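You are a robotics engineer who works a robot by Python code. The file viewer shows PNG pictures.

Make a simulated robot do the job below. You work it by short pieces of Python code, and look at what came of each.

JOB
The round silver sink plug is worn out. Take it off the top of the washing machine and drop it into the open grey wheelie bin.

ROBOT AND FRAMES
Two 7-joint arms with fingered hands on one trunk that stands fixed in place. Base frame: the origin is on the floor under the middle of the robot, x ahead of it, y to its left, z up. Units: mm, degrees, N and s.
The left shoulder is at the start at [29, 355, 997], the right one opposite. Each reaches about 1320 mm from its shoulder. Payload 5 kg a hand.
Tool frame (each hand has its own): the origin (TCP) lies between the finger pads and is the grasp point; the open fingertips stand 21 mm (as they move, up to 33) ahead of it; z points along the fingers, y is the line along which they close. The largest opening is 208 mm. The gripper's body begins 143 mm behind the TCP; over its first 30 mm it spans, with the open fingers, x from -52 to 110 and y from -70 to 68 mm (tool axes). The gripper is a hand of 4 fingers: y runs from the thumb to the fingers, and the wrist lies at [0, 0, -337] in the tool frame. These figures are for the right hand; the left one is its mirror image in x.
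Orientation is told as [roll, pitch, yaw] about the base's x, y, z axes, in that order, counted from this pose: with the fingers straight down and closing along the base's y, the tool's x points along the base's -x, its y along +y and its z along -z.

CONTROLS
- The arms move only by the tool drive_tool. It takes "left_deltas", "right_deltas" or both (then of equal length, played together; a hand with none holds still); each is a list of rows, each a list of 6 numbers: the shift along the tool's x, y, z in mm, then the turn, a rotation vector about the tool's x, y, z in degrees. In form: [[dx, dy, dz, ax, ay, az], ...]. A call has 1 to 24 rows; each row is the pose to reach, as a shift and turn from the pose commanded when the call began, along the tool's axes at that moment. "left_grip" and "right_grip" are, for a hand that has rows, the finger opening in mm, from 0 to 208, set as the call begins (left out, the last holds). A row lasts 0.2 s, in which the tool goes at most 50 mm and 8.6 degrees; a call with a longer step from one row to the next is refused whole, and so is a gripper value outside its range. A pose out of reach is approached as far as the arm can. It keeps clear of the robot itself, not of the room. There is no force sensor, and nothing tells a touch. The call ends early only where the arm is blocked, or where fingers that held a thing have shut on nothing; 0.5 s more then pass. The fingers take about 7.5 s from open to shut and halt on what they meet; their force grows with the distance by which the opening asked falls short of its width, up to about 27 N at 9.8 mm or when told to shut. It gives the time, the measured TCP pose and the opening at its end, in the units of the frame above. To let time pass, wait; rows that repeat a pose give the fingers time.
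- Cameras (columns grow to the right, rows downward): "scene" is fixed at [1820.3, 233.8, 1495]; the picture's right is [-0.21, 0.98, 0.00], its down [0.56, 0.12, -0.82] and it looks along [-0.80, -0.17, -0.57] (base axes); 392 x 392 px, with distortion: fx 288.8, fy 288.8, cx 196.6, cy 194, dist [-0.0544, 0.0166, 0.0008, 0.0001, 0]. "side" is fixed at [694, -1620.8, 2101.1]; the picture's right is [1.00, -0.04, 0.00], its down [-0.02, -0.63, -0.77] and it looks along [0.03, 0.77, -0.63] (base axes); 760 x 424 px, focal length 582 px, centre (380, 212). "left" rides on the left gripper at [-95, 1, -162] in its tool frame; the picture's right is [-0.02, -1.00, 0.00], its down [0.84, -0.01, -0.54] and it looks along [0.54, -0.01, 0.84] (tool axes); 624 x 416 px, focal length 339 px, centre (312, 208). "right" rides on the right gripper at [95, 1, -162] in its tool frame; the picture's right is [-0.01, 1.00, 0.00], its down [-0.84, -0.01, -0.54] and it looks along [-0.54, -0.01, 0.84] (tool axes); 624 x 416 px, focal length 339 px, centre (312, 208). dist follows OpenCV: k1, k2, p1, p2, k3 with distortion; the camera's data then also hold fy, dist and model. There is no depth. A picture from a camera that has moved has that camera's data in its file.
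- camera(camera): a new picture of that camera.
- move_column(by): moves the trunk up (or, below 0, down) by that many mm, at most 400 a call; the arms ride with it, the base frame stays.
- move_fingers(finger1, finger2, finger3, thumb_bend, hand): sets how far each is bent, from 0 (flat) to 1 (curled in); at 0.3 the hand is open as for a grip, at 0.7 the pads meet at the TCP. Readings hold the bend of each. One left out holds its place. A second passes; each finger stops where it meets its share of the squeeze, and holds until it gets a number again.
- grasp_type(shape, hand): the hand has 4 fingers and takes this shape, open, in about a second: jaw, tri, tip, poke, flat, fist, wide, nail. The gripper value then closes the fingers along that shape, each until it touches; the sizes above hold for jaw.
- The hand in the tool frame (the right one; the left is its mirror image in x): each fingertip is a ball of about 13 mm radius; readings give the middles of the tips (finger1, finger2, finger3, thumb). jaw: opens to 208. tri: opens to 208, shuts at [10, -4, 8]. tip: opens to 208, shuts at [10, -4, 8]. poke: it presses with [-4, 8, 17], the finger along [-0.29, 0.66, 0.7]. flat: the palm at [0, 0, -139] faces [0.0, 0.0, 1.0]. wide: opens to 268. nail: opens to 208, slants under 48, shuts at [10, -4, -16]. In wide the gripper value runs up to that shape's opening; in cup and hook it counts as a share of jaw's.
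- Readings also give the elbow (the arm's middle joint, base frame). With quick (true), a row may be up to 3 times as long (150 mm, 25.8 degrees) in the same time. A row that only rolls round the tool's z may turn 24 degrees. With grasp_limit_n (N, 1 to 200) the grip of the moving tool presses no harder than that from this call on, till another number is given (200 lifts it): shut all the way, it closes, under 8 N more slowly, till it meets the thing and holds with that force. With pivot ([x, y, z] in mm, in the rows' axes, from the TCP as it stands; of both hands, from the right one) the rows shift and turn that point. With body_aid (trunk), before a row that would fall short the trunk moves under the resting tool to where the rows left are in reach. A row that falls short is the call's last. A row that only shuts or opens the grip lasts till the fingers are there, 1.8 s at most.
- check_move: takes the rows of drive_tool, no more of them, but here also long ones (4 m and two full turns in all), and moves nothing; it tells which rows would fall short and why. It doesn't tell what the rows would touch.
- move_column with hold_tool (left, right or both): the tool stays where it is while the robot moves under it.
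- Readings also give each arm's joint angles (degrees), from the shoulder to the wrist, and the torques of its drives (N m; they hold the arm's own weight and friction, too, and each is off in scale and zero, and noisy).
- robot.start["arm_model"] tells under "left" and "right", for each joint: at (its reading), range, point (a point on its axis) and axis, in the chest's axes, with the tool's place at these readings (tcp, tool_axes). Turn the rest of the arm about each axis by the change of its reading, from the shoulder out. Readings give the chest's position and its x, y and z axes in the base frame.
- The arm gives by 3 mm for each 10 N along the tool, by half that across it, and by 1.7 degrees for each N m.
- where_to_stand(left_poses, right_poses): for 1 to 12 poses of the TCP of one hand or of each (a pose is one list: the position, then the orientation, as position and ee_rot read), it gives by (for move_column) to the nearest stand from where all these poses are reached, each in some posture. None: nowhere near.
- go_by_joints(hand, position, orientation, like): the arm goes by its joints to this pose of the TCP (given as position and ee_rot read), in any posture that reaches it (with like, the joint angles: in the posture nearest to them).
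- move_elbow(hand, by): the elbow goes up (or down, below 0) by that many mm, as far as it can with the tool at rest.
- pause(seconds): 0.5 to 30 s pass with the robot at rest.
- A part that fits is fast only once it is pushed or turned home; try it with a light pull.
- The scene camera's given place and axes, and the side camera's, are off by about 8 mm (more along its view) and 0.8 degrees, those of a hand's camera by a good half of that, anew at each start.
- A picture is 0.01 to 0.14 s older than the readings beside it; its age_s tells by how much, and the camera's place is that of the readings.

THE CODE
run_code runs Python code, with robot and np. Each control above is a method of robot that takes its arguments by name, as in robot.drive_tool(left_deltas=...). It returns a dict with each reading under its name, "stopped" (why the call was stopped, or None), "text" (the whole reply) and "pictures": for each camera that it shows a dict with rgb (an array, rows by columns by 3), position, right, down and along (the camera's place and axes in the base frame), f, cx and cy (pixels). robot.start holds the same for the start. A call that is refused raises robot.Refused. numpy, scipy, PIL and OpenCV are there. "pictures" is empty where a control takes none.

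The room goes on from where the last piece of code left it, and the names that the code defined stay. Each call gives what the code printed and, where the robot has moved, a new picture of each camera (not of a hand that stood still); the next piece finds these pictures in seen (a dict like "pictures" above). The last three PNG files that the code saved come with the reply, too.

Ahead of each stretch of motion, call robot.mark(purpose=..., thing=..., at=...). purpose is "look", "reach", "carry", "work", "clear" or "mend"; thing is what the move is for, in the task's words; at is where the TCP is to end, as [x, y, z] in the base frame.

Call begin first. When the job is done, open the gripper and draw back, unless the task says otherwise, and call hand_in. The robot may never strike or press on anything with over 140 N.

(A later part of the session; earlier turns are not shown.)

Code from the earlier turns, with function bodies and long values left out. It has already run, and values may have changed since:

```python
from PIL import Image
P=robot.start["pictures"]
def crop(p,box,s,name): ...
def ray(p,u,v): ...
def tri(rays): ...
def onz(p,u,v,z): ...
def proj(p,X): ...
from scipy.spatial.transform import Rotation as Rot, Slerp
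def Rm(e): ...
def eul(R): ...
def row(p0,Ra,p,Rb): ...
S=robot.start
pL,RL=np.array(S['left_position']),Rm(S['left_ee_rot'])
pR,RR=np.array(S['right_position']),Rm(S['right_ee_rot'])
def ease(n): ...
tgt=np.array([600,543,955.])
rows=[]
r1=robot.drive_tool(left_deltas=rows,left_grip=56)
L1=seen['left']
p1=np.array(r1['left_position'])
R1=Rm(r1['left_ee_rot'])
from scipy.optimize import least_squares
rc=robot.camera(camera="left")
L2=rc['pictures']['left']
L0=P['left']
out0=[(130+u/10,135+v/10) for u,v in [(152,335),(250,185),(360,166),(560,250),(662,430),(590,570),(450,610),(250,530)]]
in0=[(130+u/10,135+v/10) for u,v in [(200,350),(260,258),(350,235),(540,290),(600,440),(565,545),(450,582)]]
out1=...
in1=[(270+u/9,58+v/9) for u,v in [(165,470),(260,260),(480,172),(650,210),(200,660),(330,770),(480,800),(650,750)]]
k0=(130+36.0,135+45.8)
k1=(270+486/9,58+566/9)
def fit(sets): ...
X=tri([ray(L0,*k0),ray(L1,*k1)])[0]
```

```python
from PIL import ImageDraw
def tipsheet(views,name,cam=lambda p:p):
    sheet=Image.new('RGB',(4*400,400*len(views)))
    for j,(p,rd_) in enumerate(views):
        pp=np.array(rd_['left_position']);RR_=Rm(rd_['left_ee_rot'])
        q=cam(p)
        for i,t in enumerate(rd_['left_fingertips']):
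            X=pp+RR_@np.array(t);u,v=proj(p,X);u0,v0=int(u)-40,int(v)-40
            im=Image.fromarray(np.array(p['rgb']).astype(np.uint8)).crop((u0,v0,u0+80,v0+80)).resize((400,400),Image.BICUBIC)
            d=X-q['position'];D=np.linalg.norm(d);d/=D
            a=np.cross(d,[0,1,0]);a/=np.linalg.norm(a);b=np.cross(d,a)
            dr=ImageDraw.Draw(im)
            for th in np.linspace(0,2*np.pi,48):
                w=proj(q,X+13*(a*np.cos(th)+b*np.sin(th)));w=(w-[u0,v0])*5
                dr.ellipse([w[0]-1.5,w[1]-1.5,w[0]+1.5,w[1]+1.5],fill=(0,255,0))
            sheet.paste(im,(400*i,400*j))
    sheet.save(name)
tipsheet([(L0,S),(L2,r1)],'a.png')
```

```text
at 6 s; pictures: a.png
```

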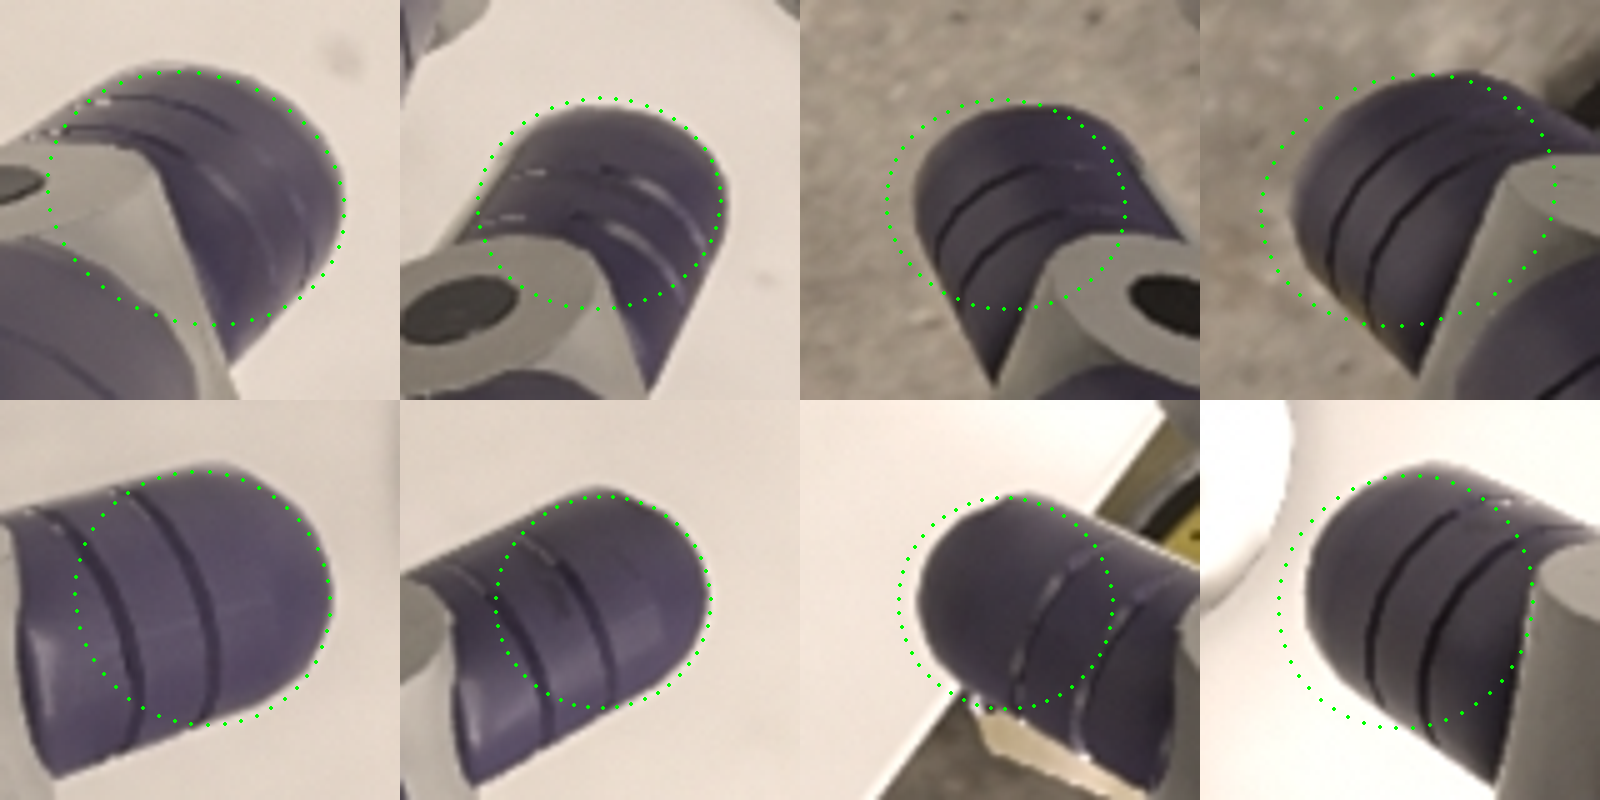

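```python
knob=np.array([617.2,536.6,876.5])
pinch=np.array([-29.5,0,7.7])
cur=tgt.copy()
t2=knob+[0,0,8]-RL@pinch
print(t2)
rows=[]
for s in ease(9):
    sx=min(1,s*1.4)
    p=np.r_[cur[:2]+(t2-cur)[:2]*sx,cur[2]+(t2-cur)[2]*s]
    rows.append(row(cur,RL,p,RL))
robot.mark(purpose="reach",thing="round silver sink plug",at=[float(x) for x in knob-RL@pinch])
r2=robot.drive_tool(left_deltas=rows,left_grip=36)
cur=t2.copy()
print(r2['text'],r2['stopped'])
L3=robot.camera(camera='left')['pictures']['left']
crop(L3,(220,40,410,220),5,'a.png')
crop(robot.camera(camera='scene')['pictures']['scene'],(295,135,355,195),14,'b.png')
crop(robot.camera(camera='side')['pictures']['side'],(315,85,365,135),16,'c.png')
```

```text
[587.8 534.4 892.2]
time_s: 8.2
left_position: [588.3, 534.8, 891.6]
left_ee_rot: [0.0, 0.0, 4.2]
left_width: 35.8
left_shape: tip
left_bend: [0.63, 0.63, 0.63, 0.63]
left_fingertips: [[-29.3, 30.2, 8.2], [29.8, 29.7, 7.6], [29.7, -30.4, 8.1], [-29.0, -30.5, 9.0]]
left_joint angles: [133.4, 66.5, -113.2, 109.0, -70.3, 99.3, -45.0]
left_joint torques: [42.99, -16.66, 34.09, -7.18, -0.99, 0.34, -1.14]
left_elbow: [212.3, 809.1, 1143.2]
right_position: [549.2, -157.7, 1095.5]
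right_ee_rot: [0.0, 0.1, 4.2]
right_width: 207.9
right_shape: jaw
right_bend: [0.3, 0.3, 0.3, 0.3]
right_fingertips: [[28.7, 116.4, 8.4], [-29.3, 116.6, 8.4], [-29.6, -115.8, 9.1], [29.0, -117.5, 7.9]]
right_joint angles: [118.7, 28.0, -72.0, 96.8, 119.8, -115.2, -14.7]
right_joint torques: [57.07, 4.81, 28.76, -10.6, -0.44, -0.39, 0.9]
right_elbow: [440.8, -562.1, 1216.9]
left joints allow a turn about the tool's z of: [130.0, -220.0]
trunk travel left (down, up): [-376.0, 245.0]
chest position: [10.3, 0.4, 998.3]
chest axes: [[0.9994, 0.0, -0.0359], [0.0, 1.0, -0.0001], [0.0359, 0.0001, 0.9994]] None
at 8 s; pictures: scene, left, side, a.png, b.png, c.png
```

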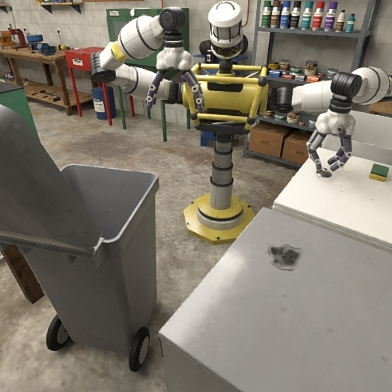

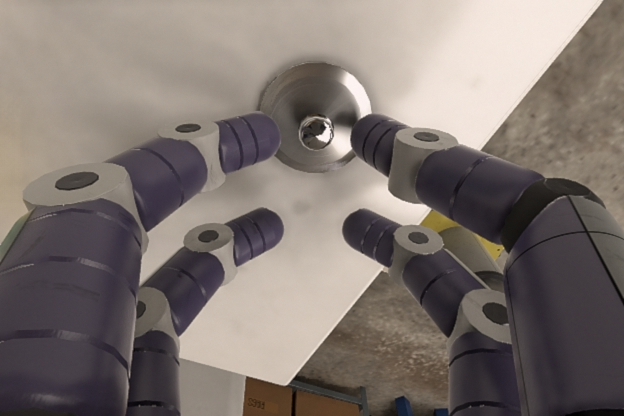

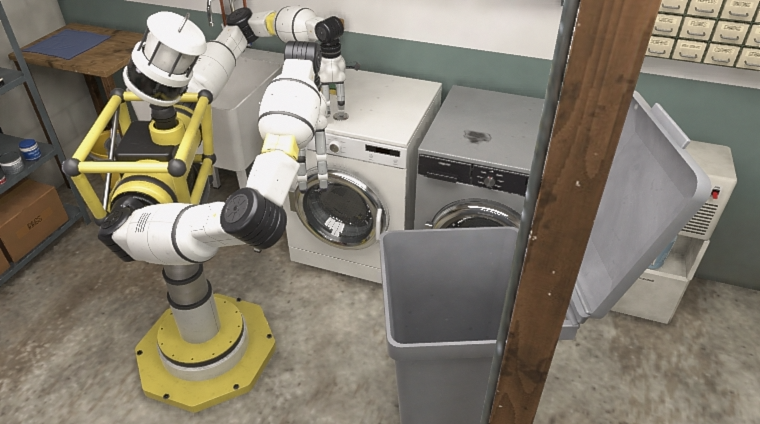

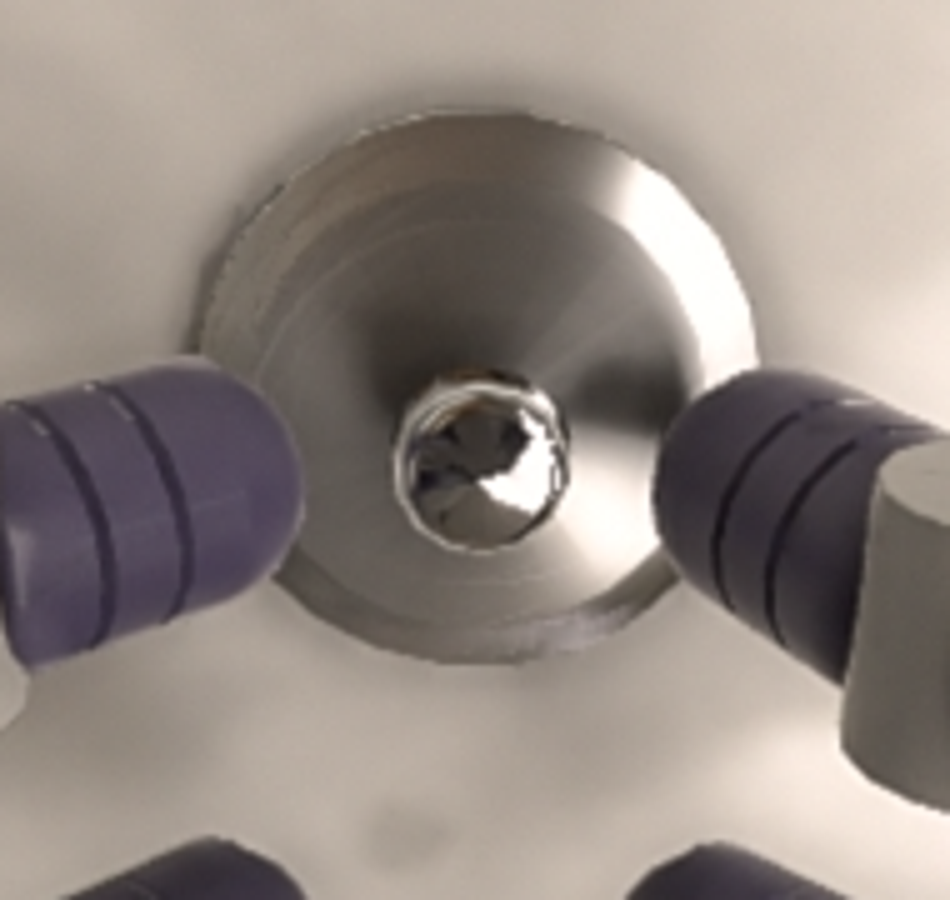

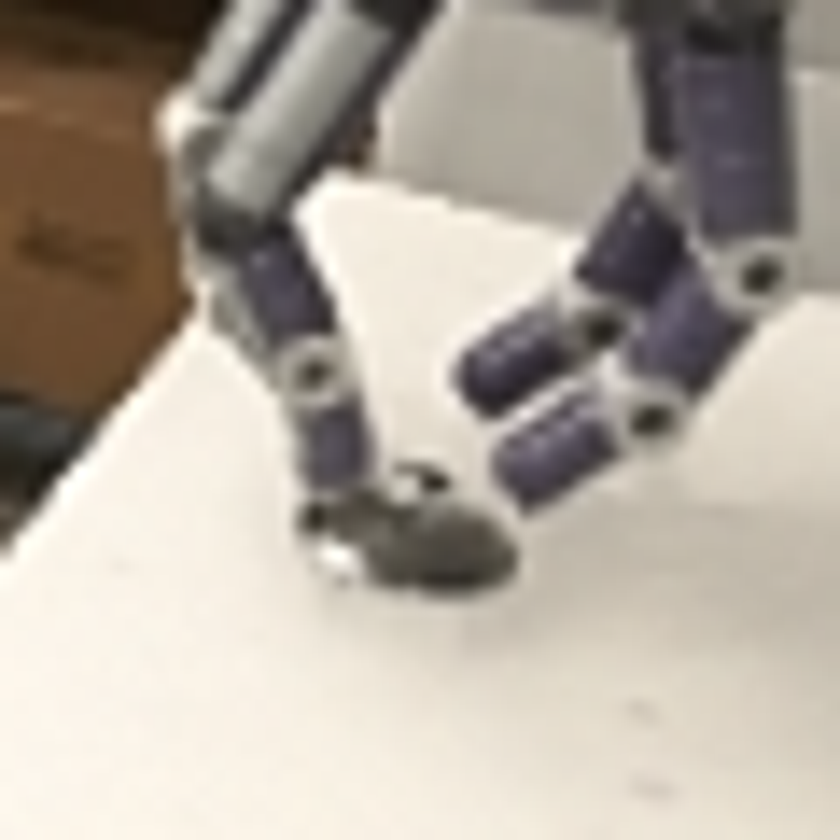

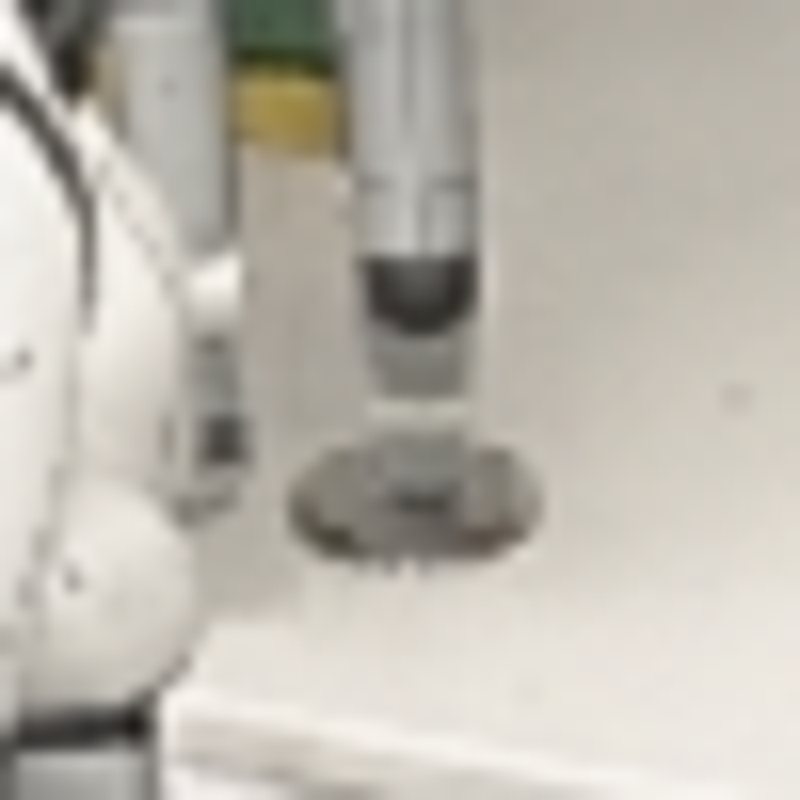

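```python
print('knob',tri([ray(L0,*k0),ray(L1,*k1),ray(L3,316.2,133)]))
r3=robot.drive_tool(left_deltas=[[0,0,5,0,0,0],[0,0,8,0,0,0]])
cur=cur+RL@np.array([0,0,8.])
print(r3['left_position'],r3['left_fingertips'],r3['left_joint torques'],r3['stopped'])
r4=robot.drive_tool(left_deltas=[[0,0,0,0,0,0]],left_grip=0,grasp_limit_n=14)
print(r4['text'],r4['stopped'])
L4=robot.camera(camera='left')['pictures']['left']
crop(L4,(220,40,410,220),5,'a.png')
crop(robot.camera(camera='scene')['pictures']['scene'],(295,135,355,195),14,'b.png')
```

```text
knob (array([618.1, 534.8, 877. ]), [0.5, 0.4, 0.4])
[587.8, 532.2, 883.0] [[-29.3, 30.2, 8.2], [29.8, 29.7, 7.6], [29.7, -30.4, 8.1], [-29.0, -30.5, 9.0]] [42.17, -17.51, 32.35, -7.9, -0.99, 0.48, -0.94] None
time_s: 11.0
left_position: [588.0, 532.4, 883.1]
left_ee_rot: [0.0, 0.0, 4.2]
left_width: 9.9
left_shape: tip
left_bend: [0.67, 0.71, 0.71, 0.67]
left_fingertips: [[-28.9, 22.0, 8.2], [29.3, 10.1, 7.1], [28.8, -10.6, 8.0], [-29.6, -18.3, 7.8]]
left_joint angles: [132.8, 66.7, -113.2, 109.4, -70.7, 98.7, -44.8]
left_joint torques: [41.82, -18.53, 34.54, -7.96, -0.93, 0.55, -0.99]
left_elbow: [214.9, 811.8, 1137.9]
right_position: [549.2, -157.8, 1095.5]
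right_ee_rot: [0.0, 0.1, 4.2]
right_width: 207.9
right_shape: jaw
right_bend: [0.3, 0.3, 0.3, 0.3]
right_fingertips: [[28.7, 116.4, 8.4], [-29.3, 116.6, 8.4], [-29.6, -115.8, 9.1], [29.0, -117.5, 7.9]]
right_joint angles: [118.7, 28.0, -72.0, 96.8, 119.8, -115.2, -14.7]
right_joint torques: [58.38, 5.77, 27.61, -10.85, -0.45, -0.27, 0.77]
right_elbow: [440.8, -562.1, 1216.9]
left joints allow a turn about the tool's z of: [130.0, -220.0]
trunk travel left (down, up): [-376.0, 245.0]
chest position: [10.3, 0.3, 998.3]
chest axes: [[0.9994, 0.0, -0.0359], [0.0, 1.0, 0.0], [0.0359, 0.0, 0.9994]] None
at 11 s; pictures: scene, left, side, a.png, b.png
```

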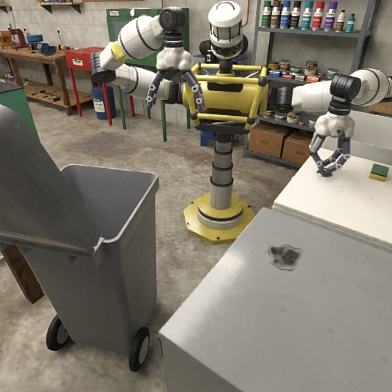

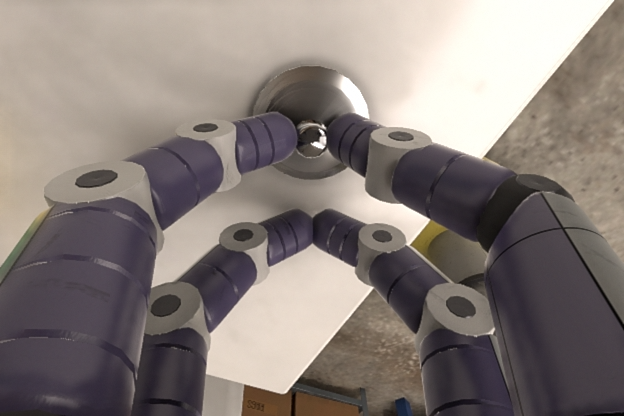

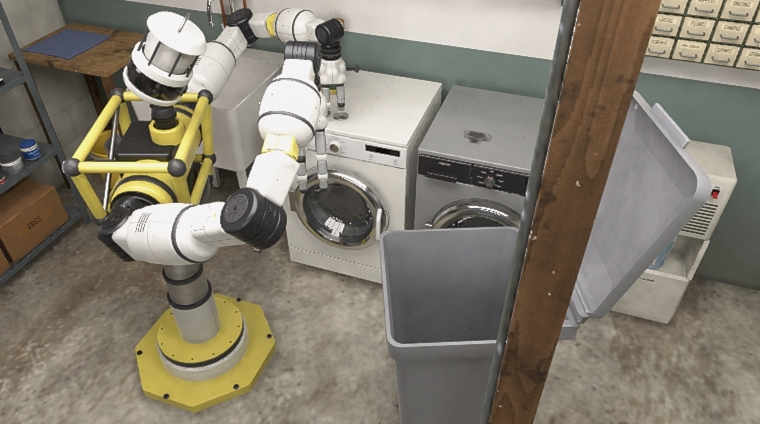

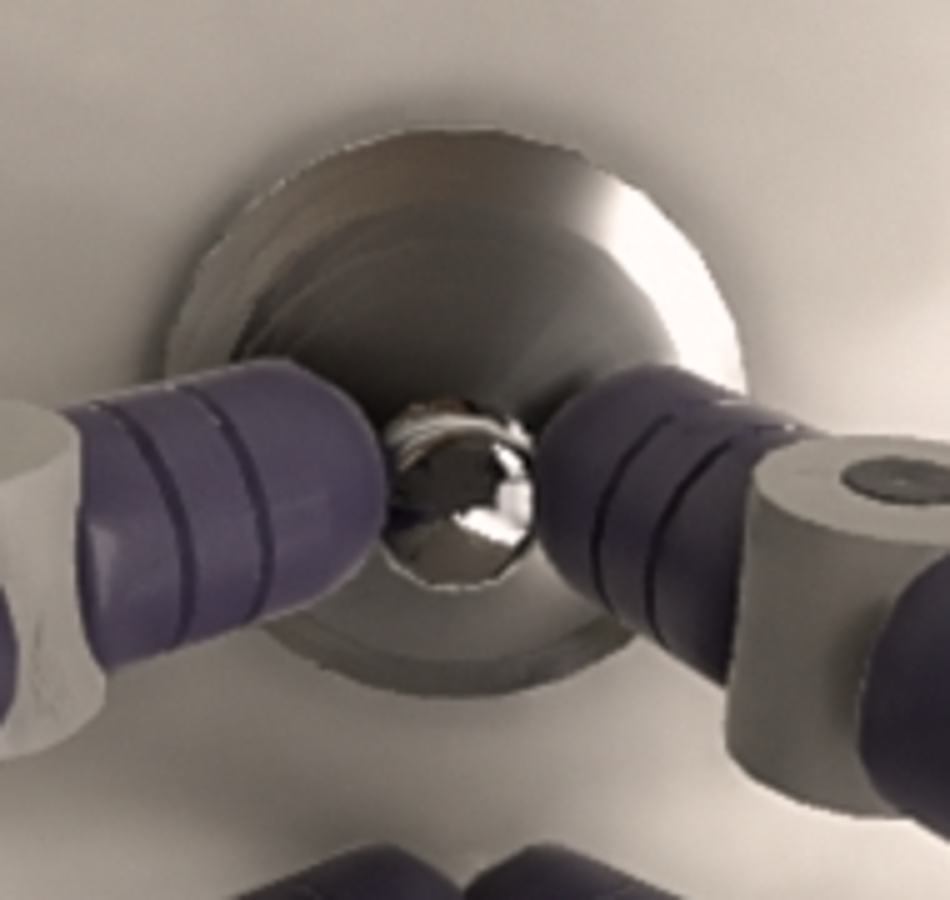

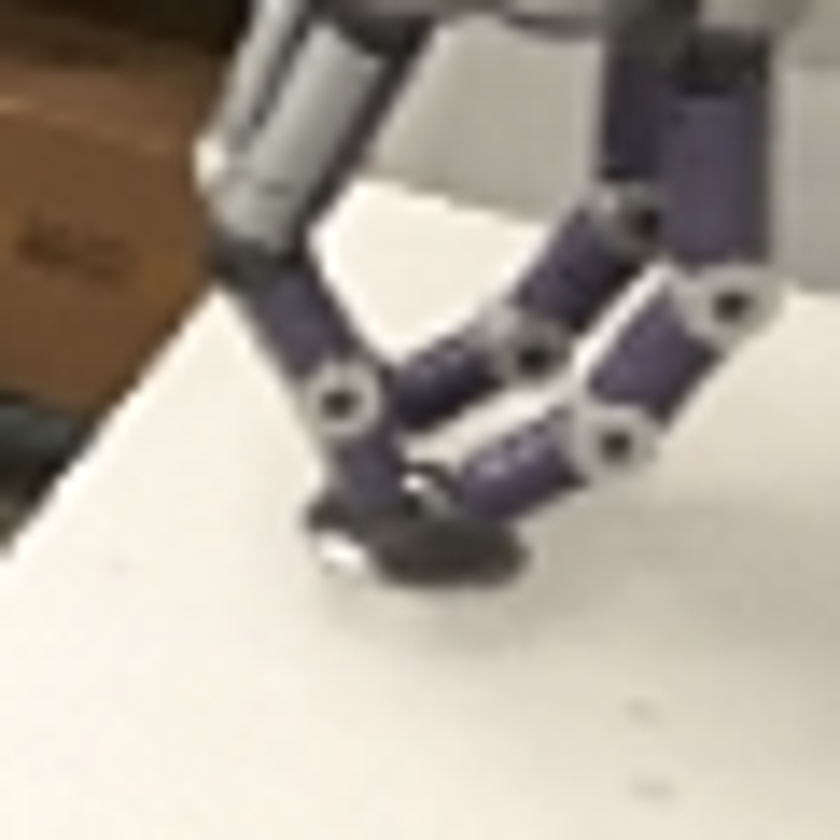

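```python
rT=np.array([480,-460,1060.])
for p,e in (([900,-345,830],[0,-45,-38]),([915,-355,830],[0,-50,-38]),([890,-335,830],[0,-42,-38])):
    Ls=[row(cur,RL,cur+[0,0,70],RL),row(cur,RL,[780,100,965],Rm([0,-20,-17])),row(cur,RL,[880,-270,945],Rm(e)),row(cur,RL,p,Rm(e))]
    Rs=[row(pR,RR,rT,RR)]*4
    print(p,e,robot.check_move(left_deltas=Ls,right_deltas=Rs)['text'])
```

```text
[900, -345, 830] [0, -45, -38] every row is in reach
left fingertips at the last pose, as now bent (base frame): [[935.0, -344.0, 845.0], [895.0, -328.0, 805.0], [883.0, -344.0, 804.0], [910.0, -376.0, 845.0]]
right fingertips at the last pose, as now bent (base frame): [[442.0, -347.0, 1052.0], [500.0, -342.0, 1052.0], [517.0, -574.0, 1051.0], [459.0, -579.0, 1052.0]]
[915, -355, 830] [0, -50, -38] every row is in reach
left fingertips at the last pose, as now bent (base frame): [[949.0, -354.0, 847.0], [912.0, -340.0, 804.0], [900.0, -356.0, 803.0], [924.0, -385.0, 847.0]]
right fingertips at the last pose, as now bent (base frame): [[442.0, -347.0, 1052.0], [500.0, -342.0, 1052.0], [517.0, -574.0, 1051.0], [459.0, -579.0, 1052.0]]
[890, -335, 830] [0, -42, -38] every row is in reach
left fingertips at the last pose, as now bent (base frame): [[926.0, -335.0, 844.0], [884.0, -317.0, 806.0], [872.0, -334.0, 805.0], [901.0, -366.0, 844.0]]
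right fingertips at the last pose, as now bent (base frame): [[442.0, -347.0, 1052.0], [500.0, -342.0, 1052.0], [517.0, -574.0, 1051.0], [459.0, -579.0, 1052.0]]
at 11 s; pictures: scene, side
```

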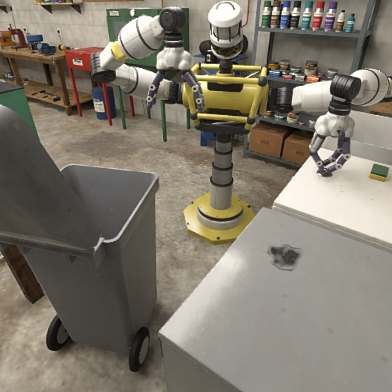

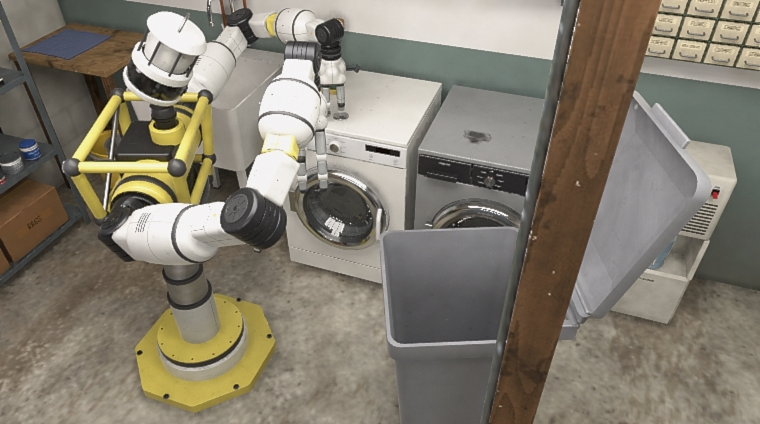

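```python
up=cur+[0,0,60]
Ls=[row(cur,RL,cur+(up-cur)*s,RL) for s in ease(11)]
Rs=[row(pR,RR,pR+(rT-pR)*s,RR) for s in ease(11)]
print(robot.check_move(left_deltas=Ls,right_deltas=Rs)['text'])
robot.mark(purpose="carry",thing="round silver sink plug",at=[900,-345,830])
r5=robot.drive_tool(left_deltas=Ls,right_deltas=Rs)
cur=up.copy()
print(r5['text'],r5['stopped'])
L5=robot.camera(camera='left')['pictures']['left']
crop(L5,(220,40,410,220),5,'a.png')
crop(robot.camera(camera='scene')['pictures']['scene'],(295,125,355,185),14,'b.png')
```

```text
every row is in reach
left fingertips at the last pose, as now bent (base frame): [[615.0, 558.0, 936.0], [558.0, 541.0, 937.0], [560.0, 521.0, 936.0], [618.0, 518.0, 936.0]]
right fingertips at the last pose, as now bent (base frame): [[442.0, -347.0, 1052.0], [500.0, -342.0, 1052.0], [517.0, -574.0, 1051.0], [459.0, -579.0, 1052.0]]
time_s: 13.6
left_position: [588.0, 533.4, 944.5]
left_ee_rot: [0.0, 0.0, 4.2]
left_width: 9.7
left_shape: tip
left_bend: [0.67, 0.71, 0.71, 0.67]
left_fingertips: [[-28.9, 22.0, 8.2], [29.3, 10.1, 7.1], [28.8, -10.6, 8.0], [-29.6, -18.3, 7.8]]
left_joint angles: [135.7, 64.6, -111.2, 105.7, -67.5, 103.1, -45.5]
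left_joint torques: [41.67, -19.01, 31.82, -8.57, -1.08, 0.67, -0.91]
left_elbow: [222.7, 799.7, 1159.6]
right_position: [479.7, -459.5, 1061.4]
right_ee_rot: [0.5, -0.1, 4.2]
right_width: 207.9
right_shape: jaw
right_bend: [0.3, 0.3, 0.3, 0.3]
right_fingertips: [[28.7, 116.4, 8.4], [-29.3, 116.6, 8.4], [-29.6, -115.8, 9.1], [29.0, -117.5, 7.9]]
right_joint angles: [137.4, 62.8, -94.5, 111.8, 124.7, -114.0, -38.3]
right_joint torques: [39.47, -9.47, 26.29, -12.07, -0.54, -0.22, 0.79]
right_elbow: [219.6, -791.1, 1186.6]
left joints allow a turn about the tool's z of: [130.0, -220.0]
right joints allow a turn about the tool's z of: [220.0, -130.0]
trunk travel left (down, up): [-376.0, 245.0]
chest position: [9.8, -0.5, 997.9]
chest axes: [[0.9994, 0.0001, -0.0356], [-0.0001, 1.0, 0.0001], [0.0356, -0.0001, 0.9994]] None
at 14 s; pictures: scene, right, left, side, a.png, b.png
```

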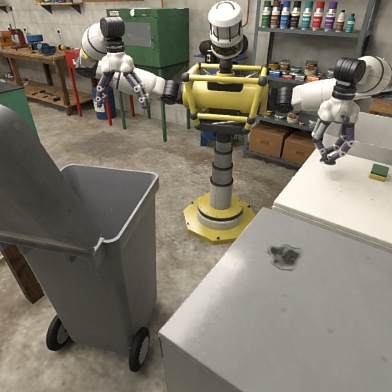

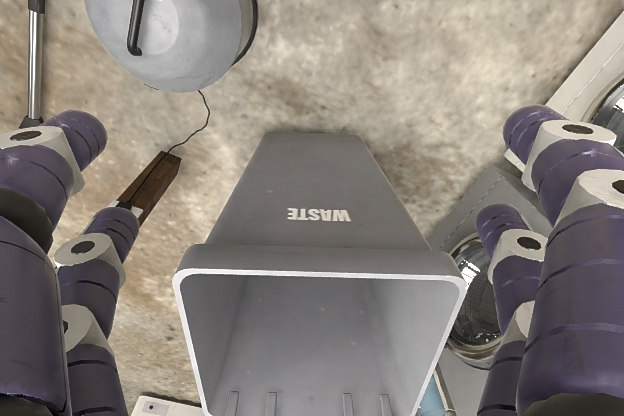

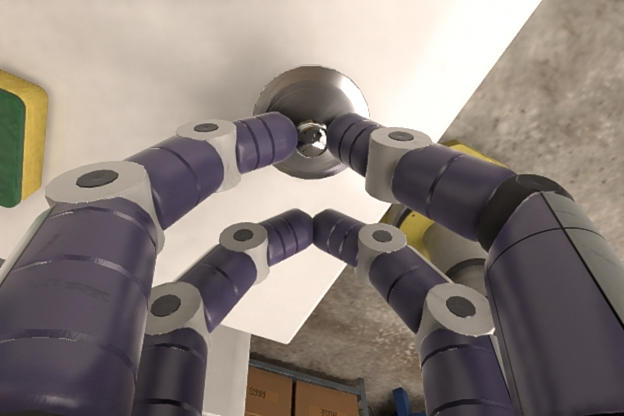

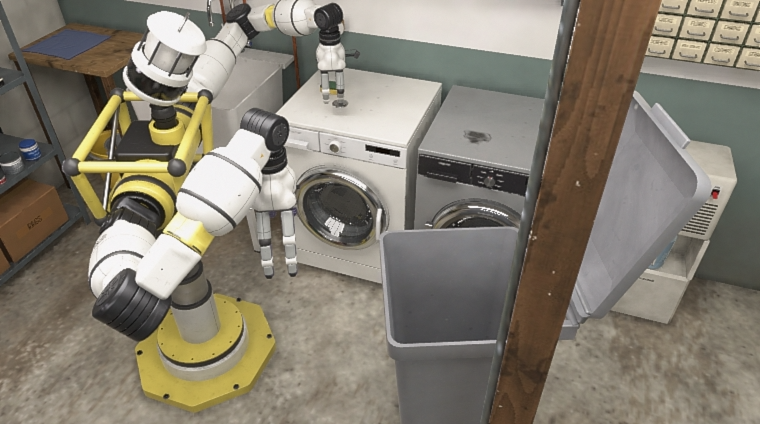

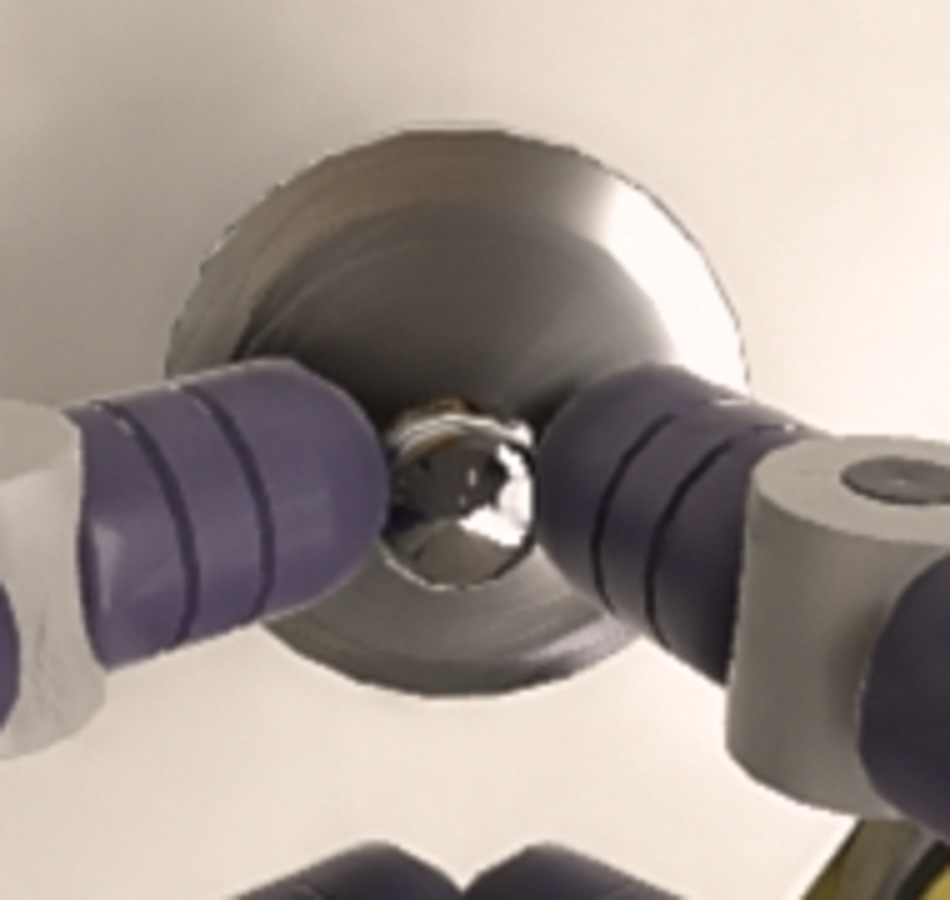

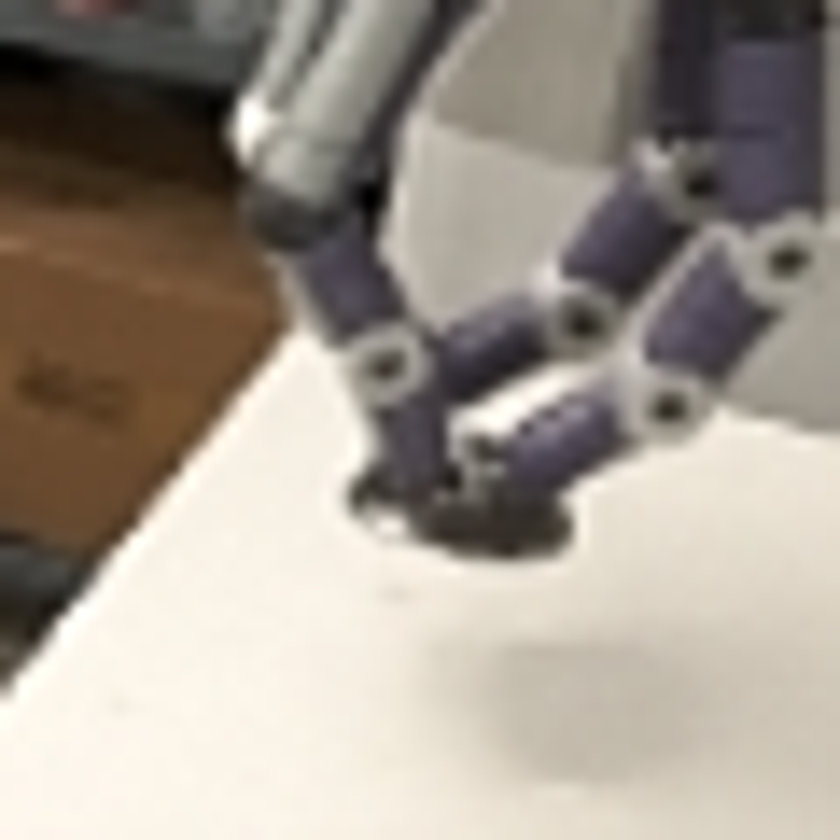

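```python
print('rim corner',tri([ray(P['right'],283,222),ray(seen['right'],465,279)]))
from scipy.interpolate import PchipInterpolator
end=np.array([900,-345,840.]);eE=np.array([0,-45,-38.]);RE=Rm(eE)
u=np.linspace(0,1,2001)
xy=cur[:2]+(end-cur)[:2]*u[:,None]+np.array([45,0])*(4*u*(1-u))[:,None]
z=PchipInterpolator([0,0.25,0.7,0.86,0.95,1],[cur[2],965,955,930,885,end[2]])(u)
path=np.c_[xy,z];sl=np.r_[0,np.cumsum(np.linalg.norm(np.diff(path,axis=0),axis=1))]
w=np.array([.2,.5,.8]+[1]*17+[.85,.65,.42,.18]);ss=np.cumsum(w)/w.sum()*sl[-1]
print(sl[-1],np.diff(np.r_[0,ss]).max())
Ls=[]
for s in ss:
    uu=np.interp(s,sl,u);p=np.array([np.interp(uu,u,path[:,i]) for i in range(3)])
    e=np.array([0,eE[1]*uu**1.3,4.2+(eE[2]-4.2)*uu])
    Ls.append(row(cur,RL,p,Rm(e)))
ck=robot.check_move(left_deltas=Ls)['text'];print(ck)
if ck.startswith('every row') and np.diff(np.r_[0,ss]).max()<50:
    robot.mark(purpose="carry",thing="round silver sink plug",at=[900,-345,840])
    r6=robot.drive_tool(left_deltas=Ls)
    print(r6['text'],r6['stopped'])
```

```text
rim corner (array([ 762.4, -190.9,  823. ]), [0.8, 0.8])
973.1133926876415 47.2385142081381
every row is in reach
left fingertips at the last pose, as now bent (base frame): [[935.0, -344.0, 855.0], [895.0, -328.0, 815.0], [883.0, -344.0, 814.0], [910.0, -376.0, 855.0]]
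time_s: 15.3
left_position: [689.2, 339.2, 967.4]
left_ee_rot: [0.2, -6.1, -4.9]
left_width: 0.0
left_shape: tip
left_bend: [0.7, 0.7, 0.7, 0.7]
left_fingertips: [[-29.2, 11.4, 8.9], [28.2, 11.0, 8.8], [29.7, -11.0, 9.1], [-28.5, -10.8, 9.0]]
left_joint angles: [131.2, 44.1, -108.0, 98.6, -66.1, 92.2, -43.6]
left_joint torques: [51.63, -8.66, 32.96, -11.63, -1.36, 0.12, -0.88]
left_elbow: [339.4, 687.1, 1234.7]
right_position: [479.1, -457.0, 1062.0]
right_ee_rot: [0.0, 0.0, 4.2]
right_width: 207.9
right_shape: jaw
right_bend: [0.3, 0.3, 0.3, 0.3]
right_fingertips: [[28.7, 116.4, 8.4], [-29.3, 116.6, 8.4], [-29.6, -115.8, 9.1], [29.0, -117.5, 7.9]]
right_joint angles: [137.4, 62.5, -94.4, 111.7, 124.7, -114.4, -38.1]
right_joint torques: [40.11, -7.07, 25.56, -12.23, -0.64, -0.41, 1.0]
right_elbow: [219.6, -789.1, 1183.9]
left joints allow a turn about the tool's z of: [130.0, -230.0]
trunk travel left (down, up): [-375.0, 246.0]
chest position: [9.4, 0.0, 996.2]
chest axes: [[0.9994, 0.0004, -0.0358], [-0.0004, 1.0, -0.0005], [0.0358, 0.0005, 0.9994]]
stopped in row 7 (left hand): the held thing left the tool; the commanded pose is now the measured one stopped in row 7 (left hand): the held thing left the tool; the commanded pose is now the measured one
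at 15 s; pictures: scene, left, side
```

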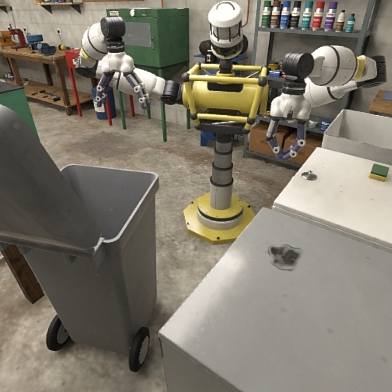

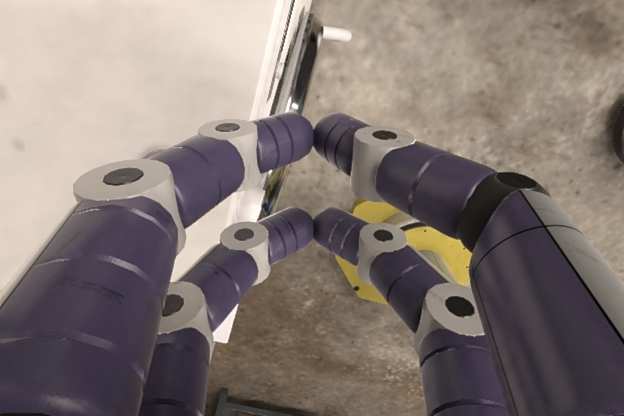

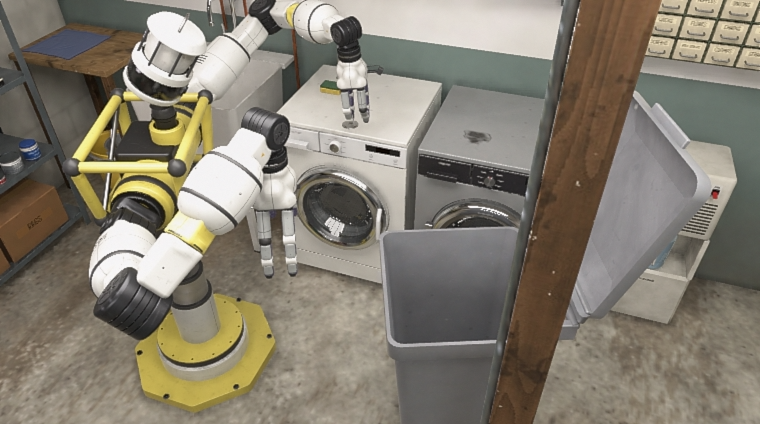

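```python
Sc=robot.camera(camera='scene')['pictures']['scene'];Sd=robot.camera(camera='side')['pictures']['side'];L6=robot.camera(camera='left')['pictures']['left']
def pair(a,b,box,s,name):
    ims=[Image.fromarray(np.array(p['rgb']).astype(np.uint8)).crop(box) for p in (a,b)]
    w,h=ims[0].size;o=Image.new('RGB',(w*s,2*h*s))
    for i,im in enumerate(ims): o.paste(im.resize((w*s,h*s),Image.BICUBIC),(0,i*h*s))
    o.save(name)
pair(P['scene'],Sc,(285,160,345,190),16,'a.png')
pair(P['side'],Sd,(315,105,375,135),16,'b.png')
crop(L6,(0,80,330,416),3,'c.png')
print(proj(Sc,[617.2,536.6,858]),proj(Sd,[617.2,536.6,858]))
```

```text
[320.3 168.3] [341.8 117.1]
at 15 s; pictures: a.png, b.png, c.png
```

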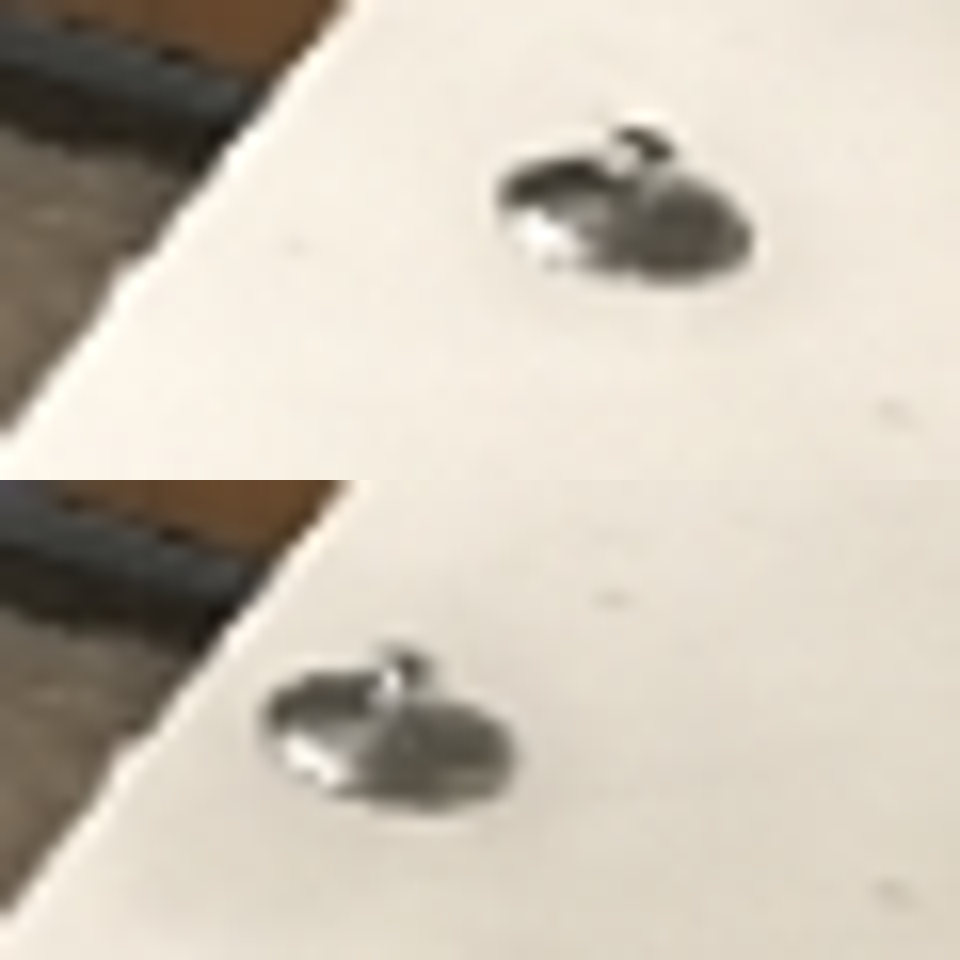

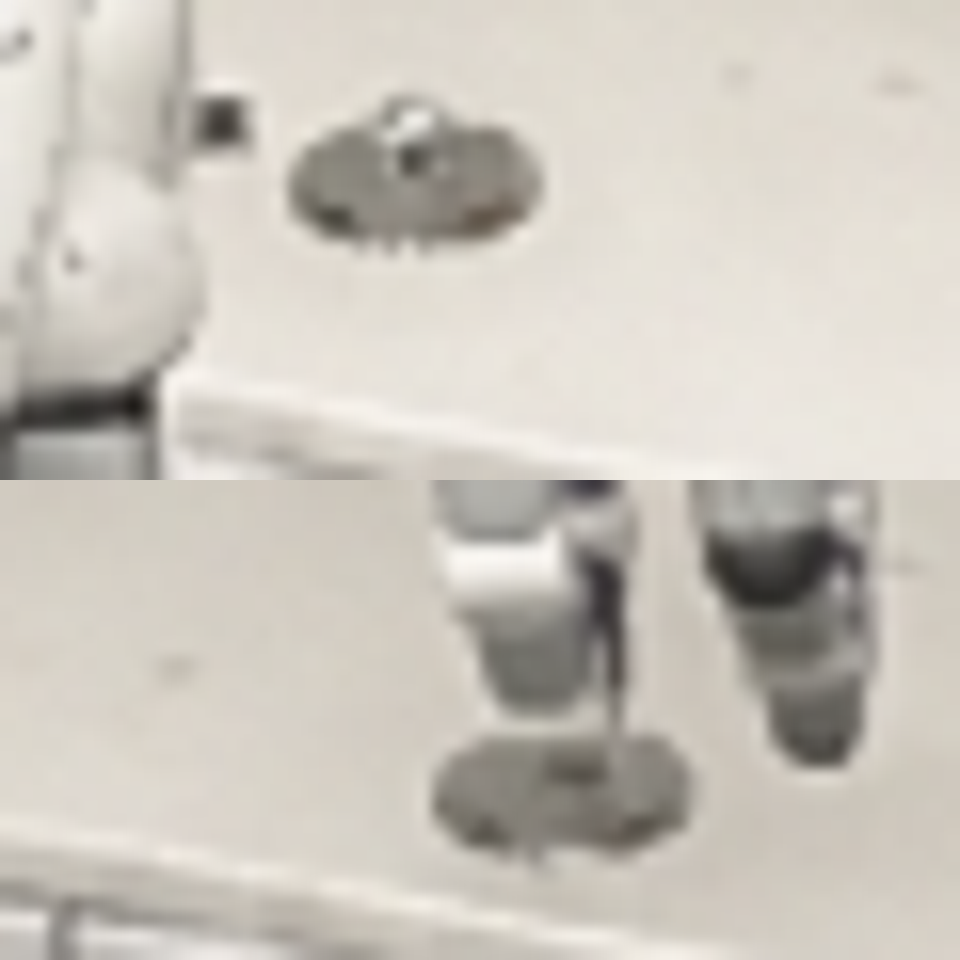

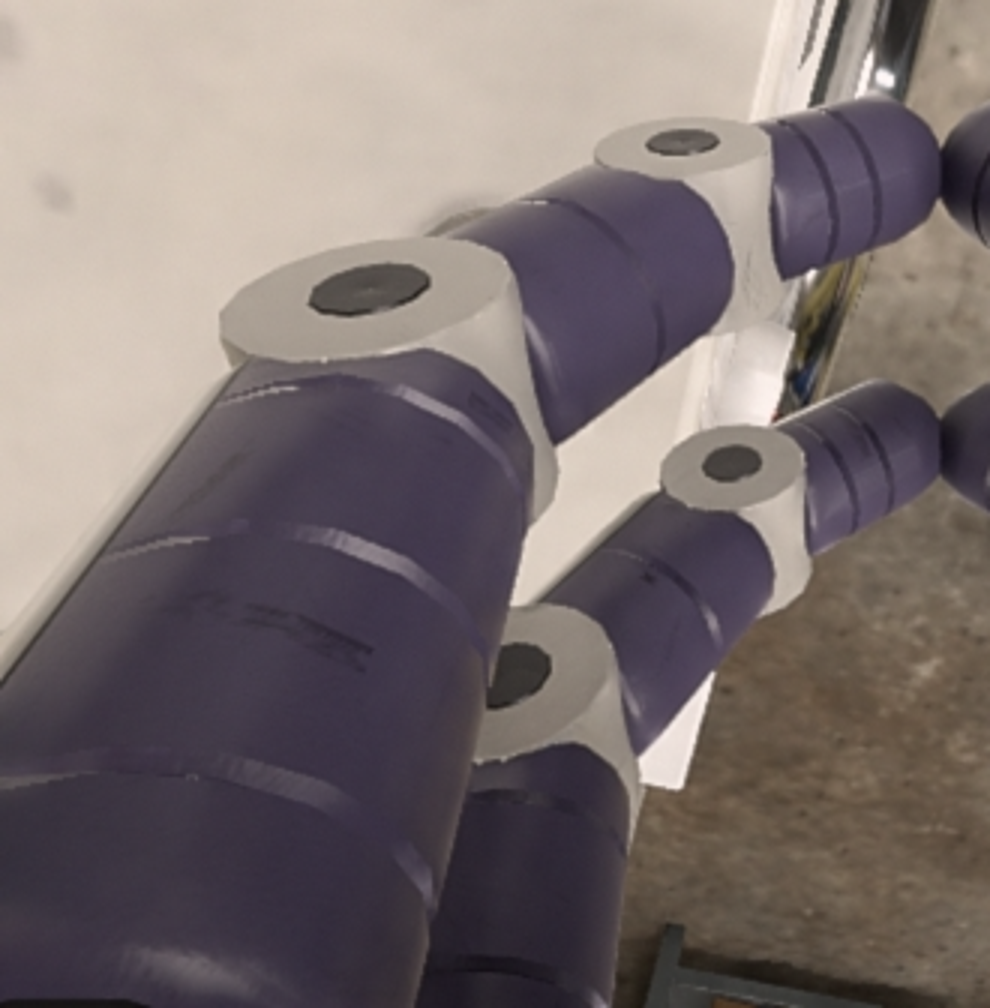

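```python
a=proj(Sc,[617.2,536.6,858])+[-14.8,2.5];b=proj(Sd,[617.2,536.6,858])+[9.1,8.1]
Xa,Xb=onz(Sc,*a,858),onz(Sd,*b,858);Xt=tri([ray(Sc,*a),ray(Sd,*b)])
print(Xa,Xb,Xt)
s=least_squares(lambda x:np.r_[proj(Sc,[x[0],x[1],858])-a,proj(Sd,[x[0],x[1],858])-b],[650,470]).x
print(s,proj(L6,[s[0]+34,s[1],858]))
knob2=np.array([s[0],s[1],876.5])
RG=Rm([0,0,-15])
cur=np.array(r6['left_position']);Rc=Rm(r6['left_ee_rot'])
t3=knob2+[0,0,12]-RG@pinch
sl_=Slerp([0,1],Rot.from_matrix([Rc,RG]))
rows=[]
n=14
for i in range(1,n+1):
    t=i/n;tx=min(1,t/0.8);sx=3*tx**2-2*tx**3;tz=max(0,(t-0.15)/0.85);sz=3*tz**2-2*tz**3
    p=np.r_[cur[:2]+(t3-cur)[:2]*sx,cur[2]+(t3-cur)[2]*sz]
    rows.append(row(cur,Rc,p,sl_(sx).as_matrix()))
ck=robot.check_move(left_deltas=rows)['text'];print(t3,ck)
if ck.startswith('every row') and np.linalg.norm(Xa-Xb)<8:
    robot.mark(purpose="mend",thing="round silver sink plug",at=[float(x) for x in knob2-RG@pinch])
    r7=robot.drive_tool(left_deltas=rows,left_grip=40)
    cur=t3.copy()
    print(r7['text'],r7['stopped'])
    L7=robot.camera(camera='left')['pictures']['left']
    crop(L7,(220,40,410,220),5,'a.png')
    crop(robot.camera(camera='scene')['pictures']['scene'],(280,135,340,195),14,'b.png')
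```

```text
[655. 469. 858.] [655.5 469.  858. ] (array([655.5, 468.9, 858.2]), [0.1, 0.1])
[655.4 469. ] [160.6 152.1]
[626.9 476.6 896.2] every row is in reach
left fingertips at the last pose, as now bent (base frame): [[658.0, 480.0, 887.0], [602.0, 494.0, 887.0], [596.0, 473.0, 887.0], [652.0, 458.0, 887.0]]
time_s: 18.4
left_position: [626.7, 475.9, 894.5]
left_ee_rot: [-0.1, -0.1, -15.1]
left_width: 39.0
left_shape: tip
left_bend: [0.62, 0.62, 0.62, 0.63]
left_fingertips: [[-29.0, 32.9, 8.3], [28.9, 32.9, 9.6], [29.1, -32.7, 9.3], [-28.7, -32.3, 8.6]]
left_joint angles: [129.4, 59.2, -110.5, 105.5, -69.0, 96.7, -60.9]
left_joint torques: [47.19, -13.71, 33.54, -9.87, -1.0, 0.36, -0.97]
left_elbow: [268.0, 772.9, 1164.4]
right_position: [479.9, -458.6, 1062.2]
right_ee_rot: [0.0, 0.0, 4.2]
right_width: 207.9
right_shape: jaw
right_bend: [0.3, 0.3, 0.3, 0.3]
right_fingertips: [[28.7, 116.4, 8.4], [-29.3, 116.6, 8.4], [-29.6, -115.8, 9.1], [29.0, -117.5, 7.9]]
right_joint angles: [137.4, 62.6, -94.4, 111.8, 124.6, -114.4, -38.1]
right_joint torques: [40.03, -8.56, 26.11, -12.07, -0.55, -0.28, 0.82]
right_elbow: [219.8, -788.4, 1184.4]
left joints allow a turn about the tool's z of: [110.0, -240.0]
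trunk travel left (down, up): [-375.0, 246.0]
chest position: [9.6, -0.4, 996.4]
chest axes: [[0.9994, 0.0, -0.0359], [0.0, 1.0, 0.0], [0.0359, 0.0, 0.9994]] None
at 18 s; pictures: scene, left, side, a.png, b.png
```

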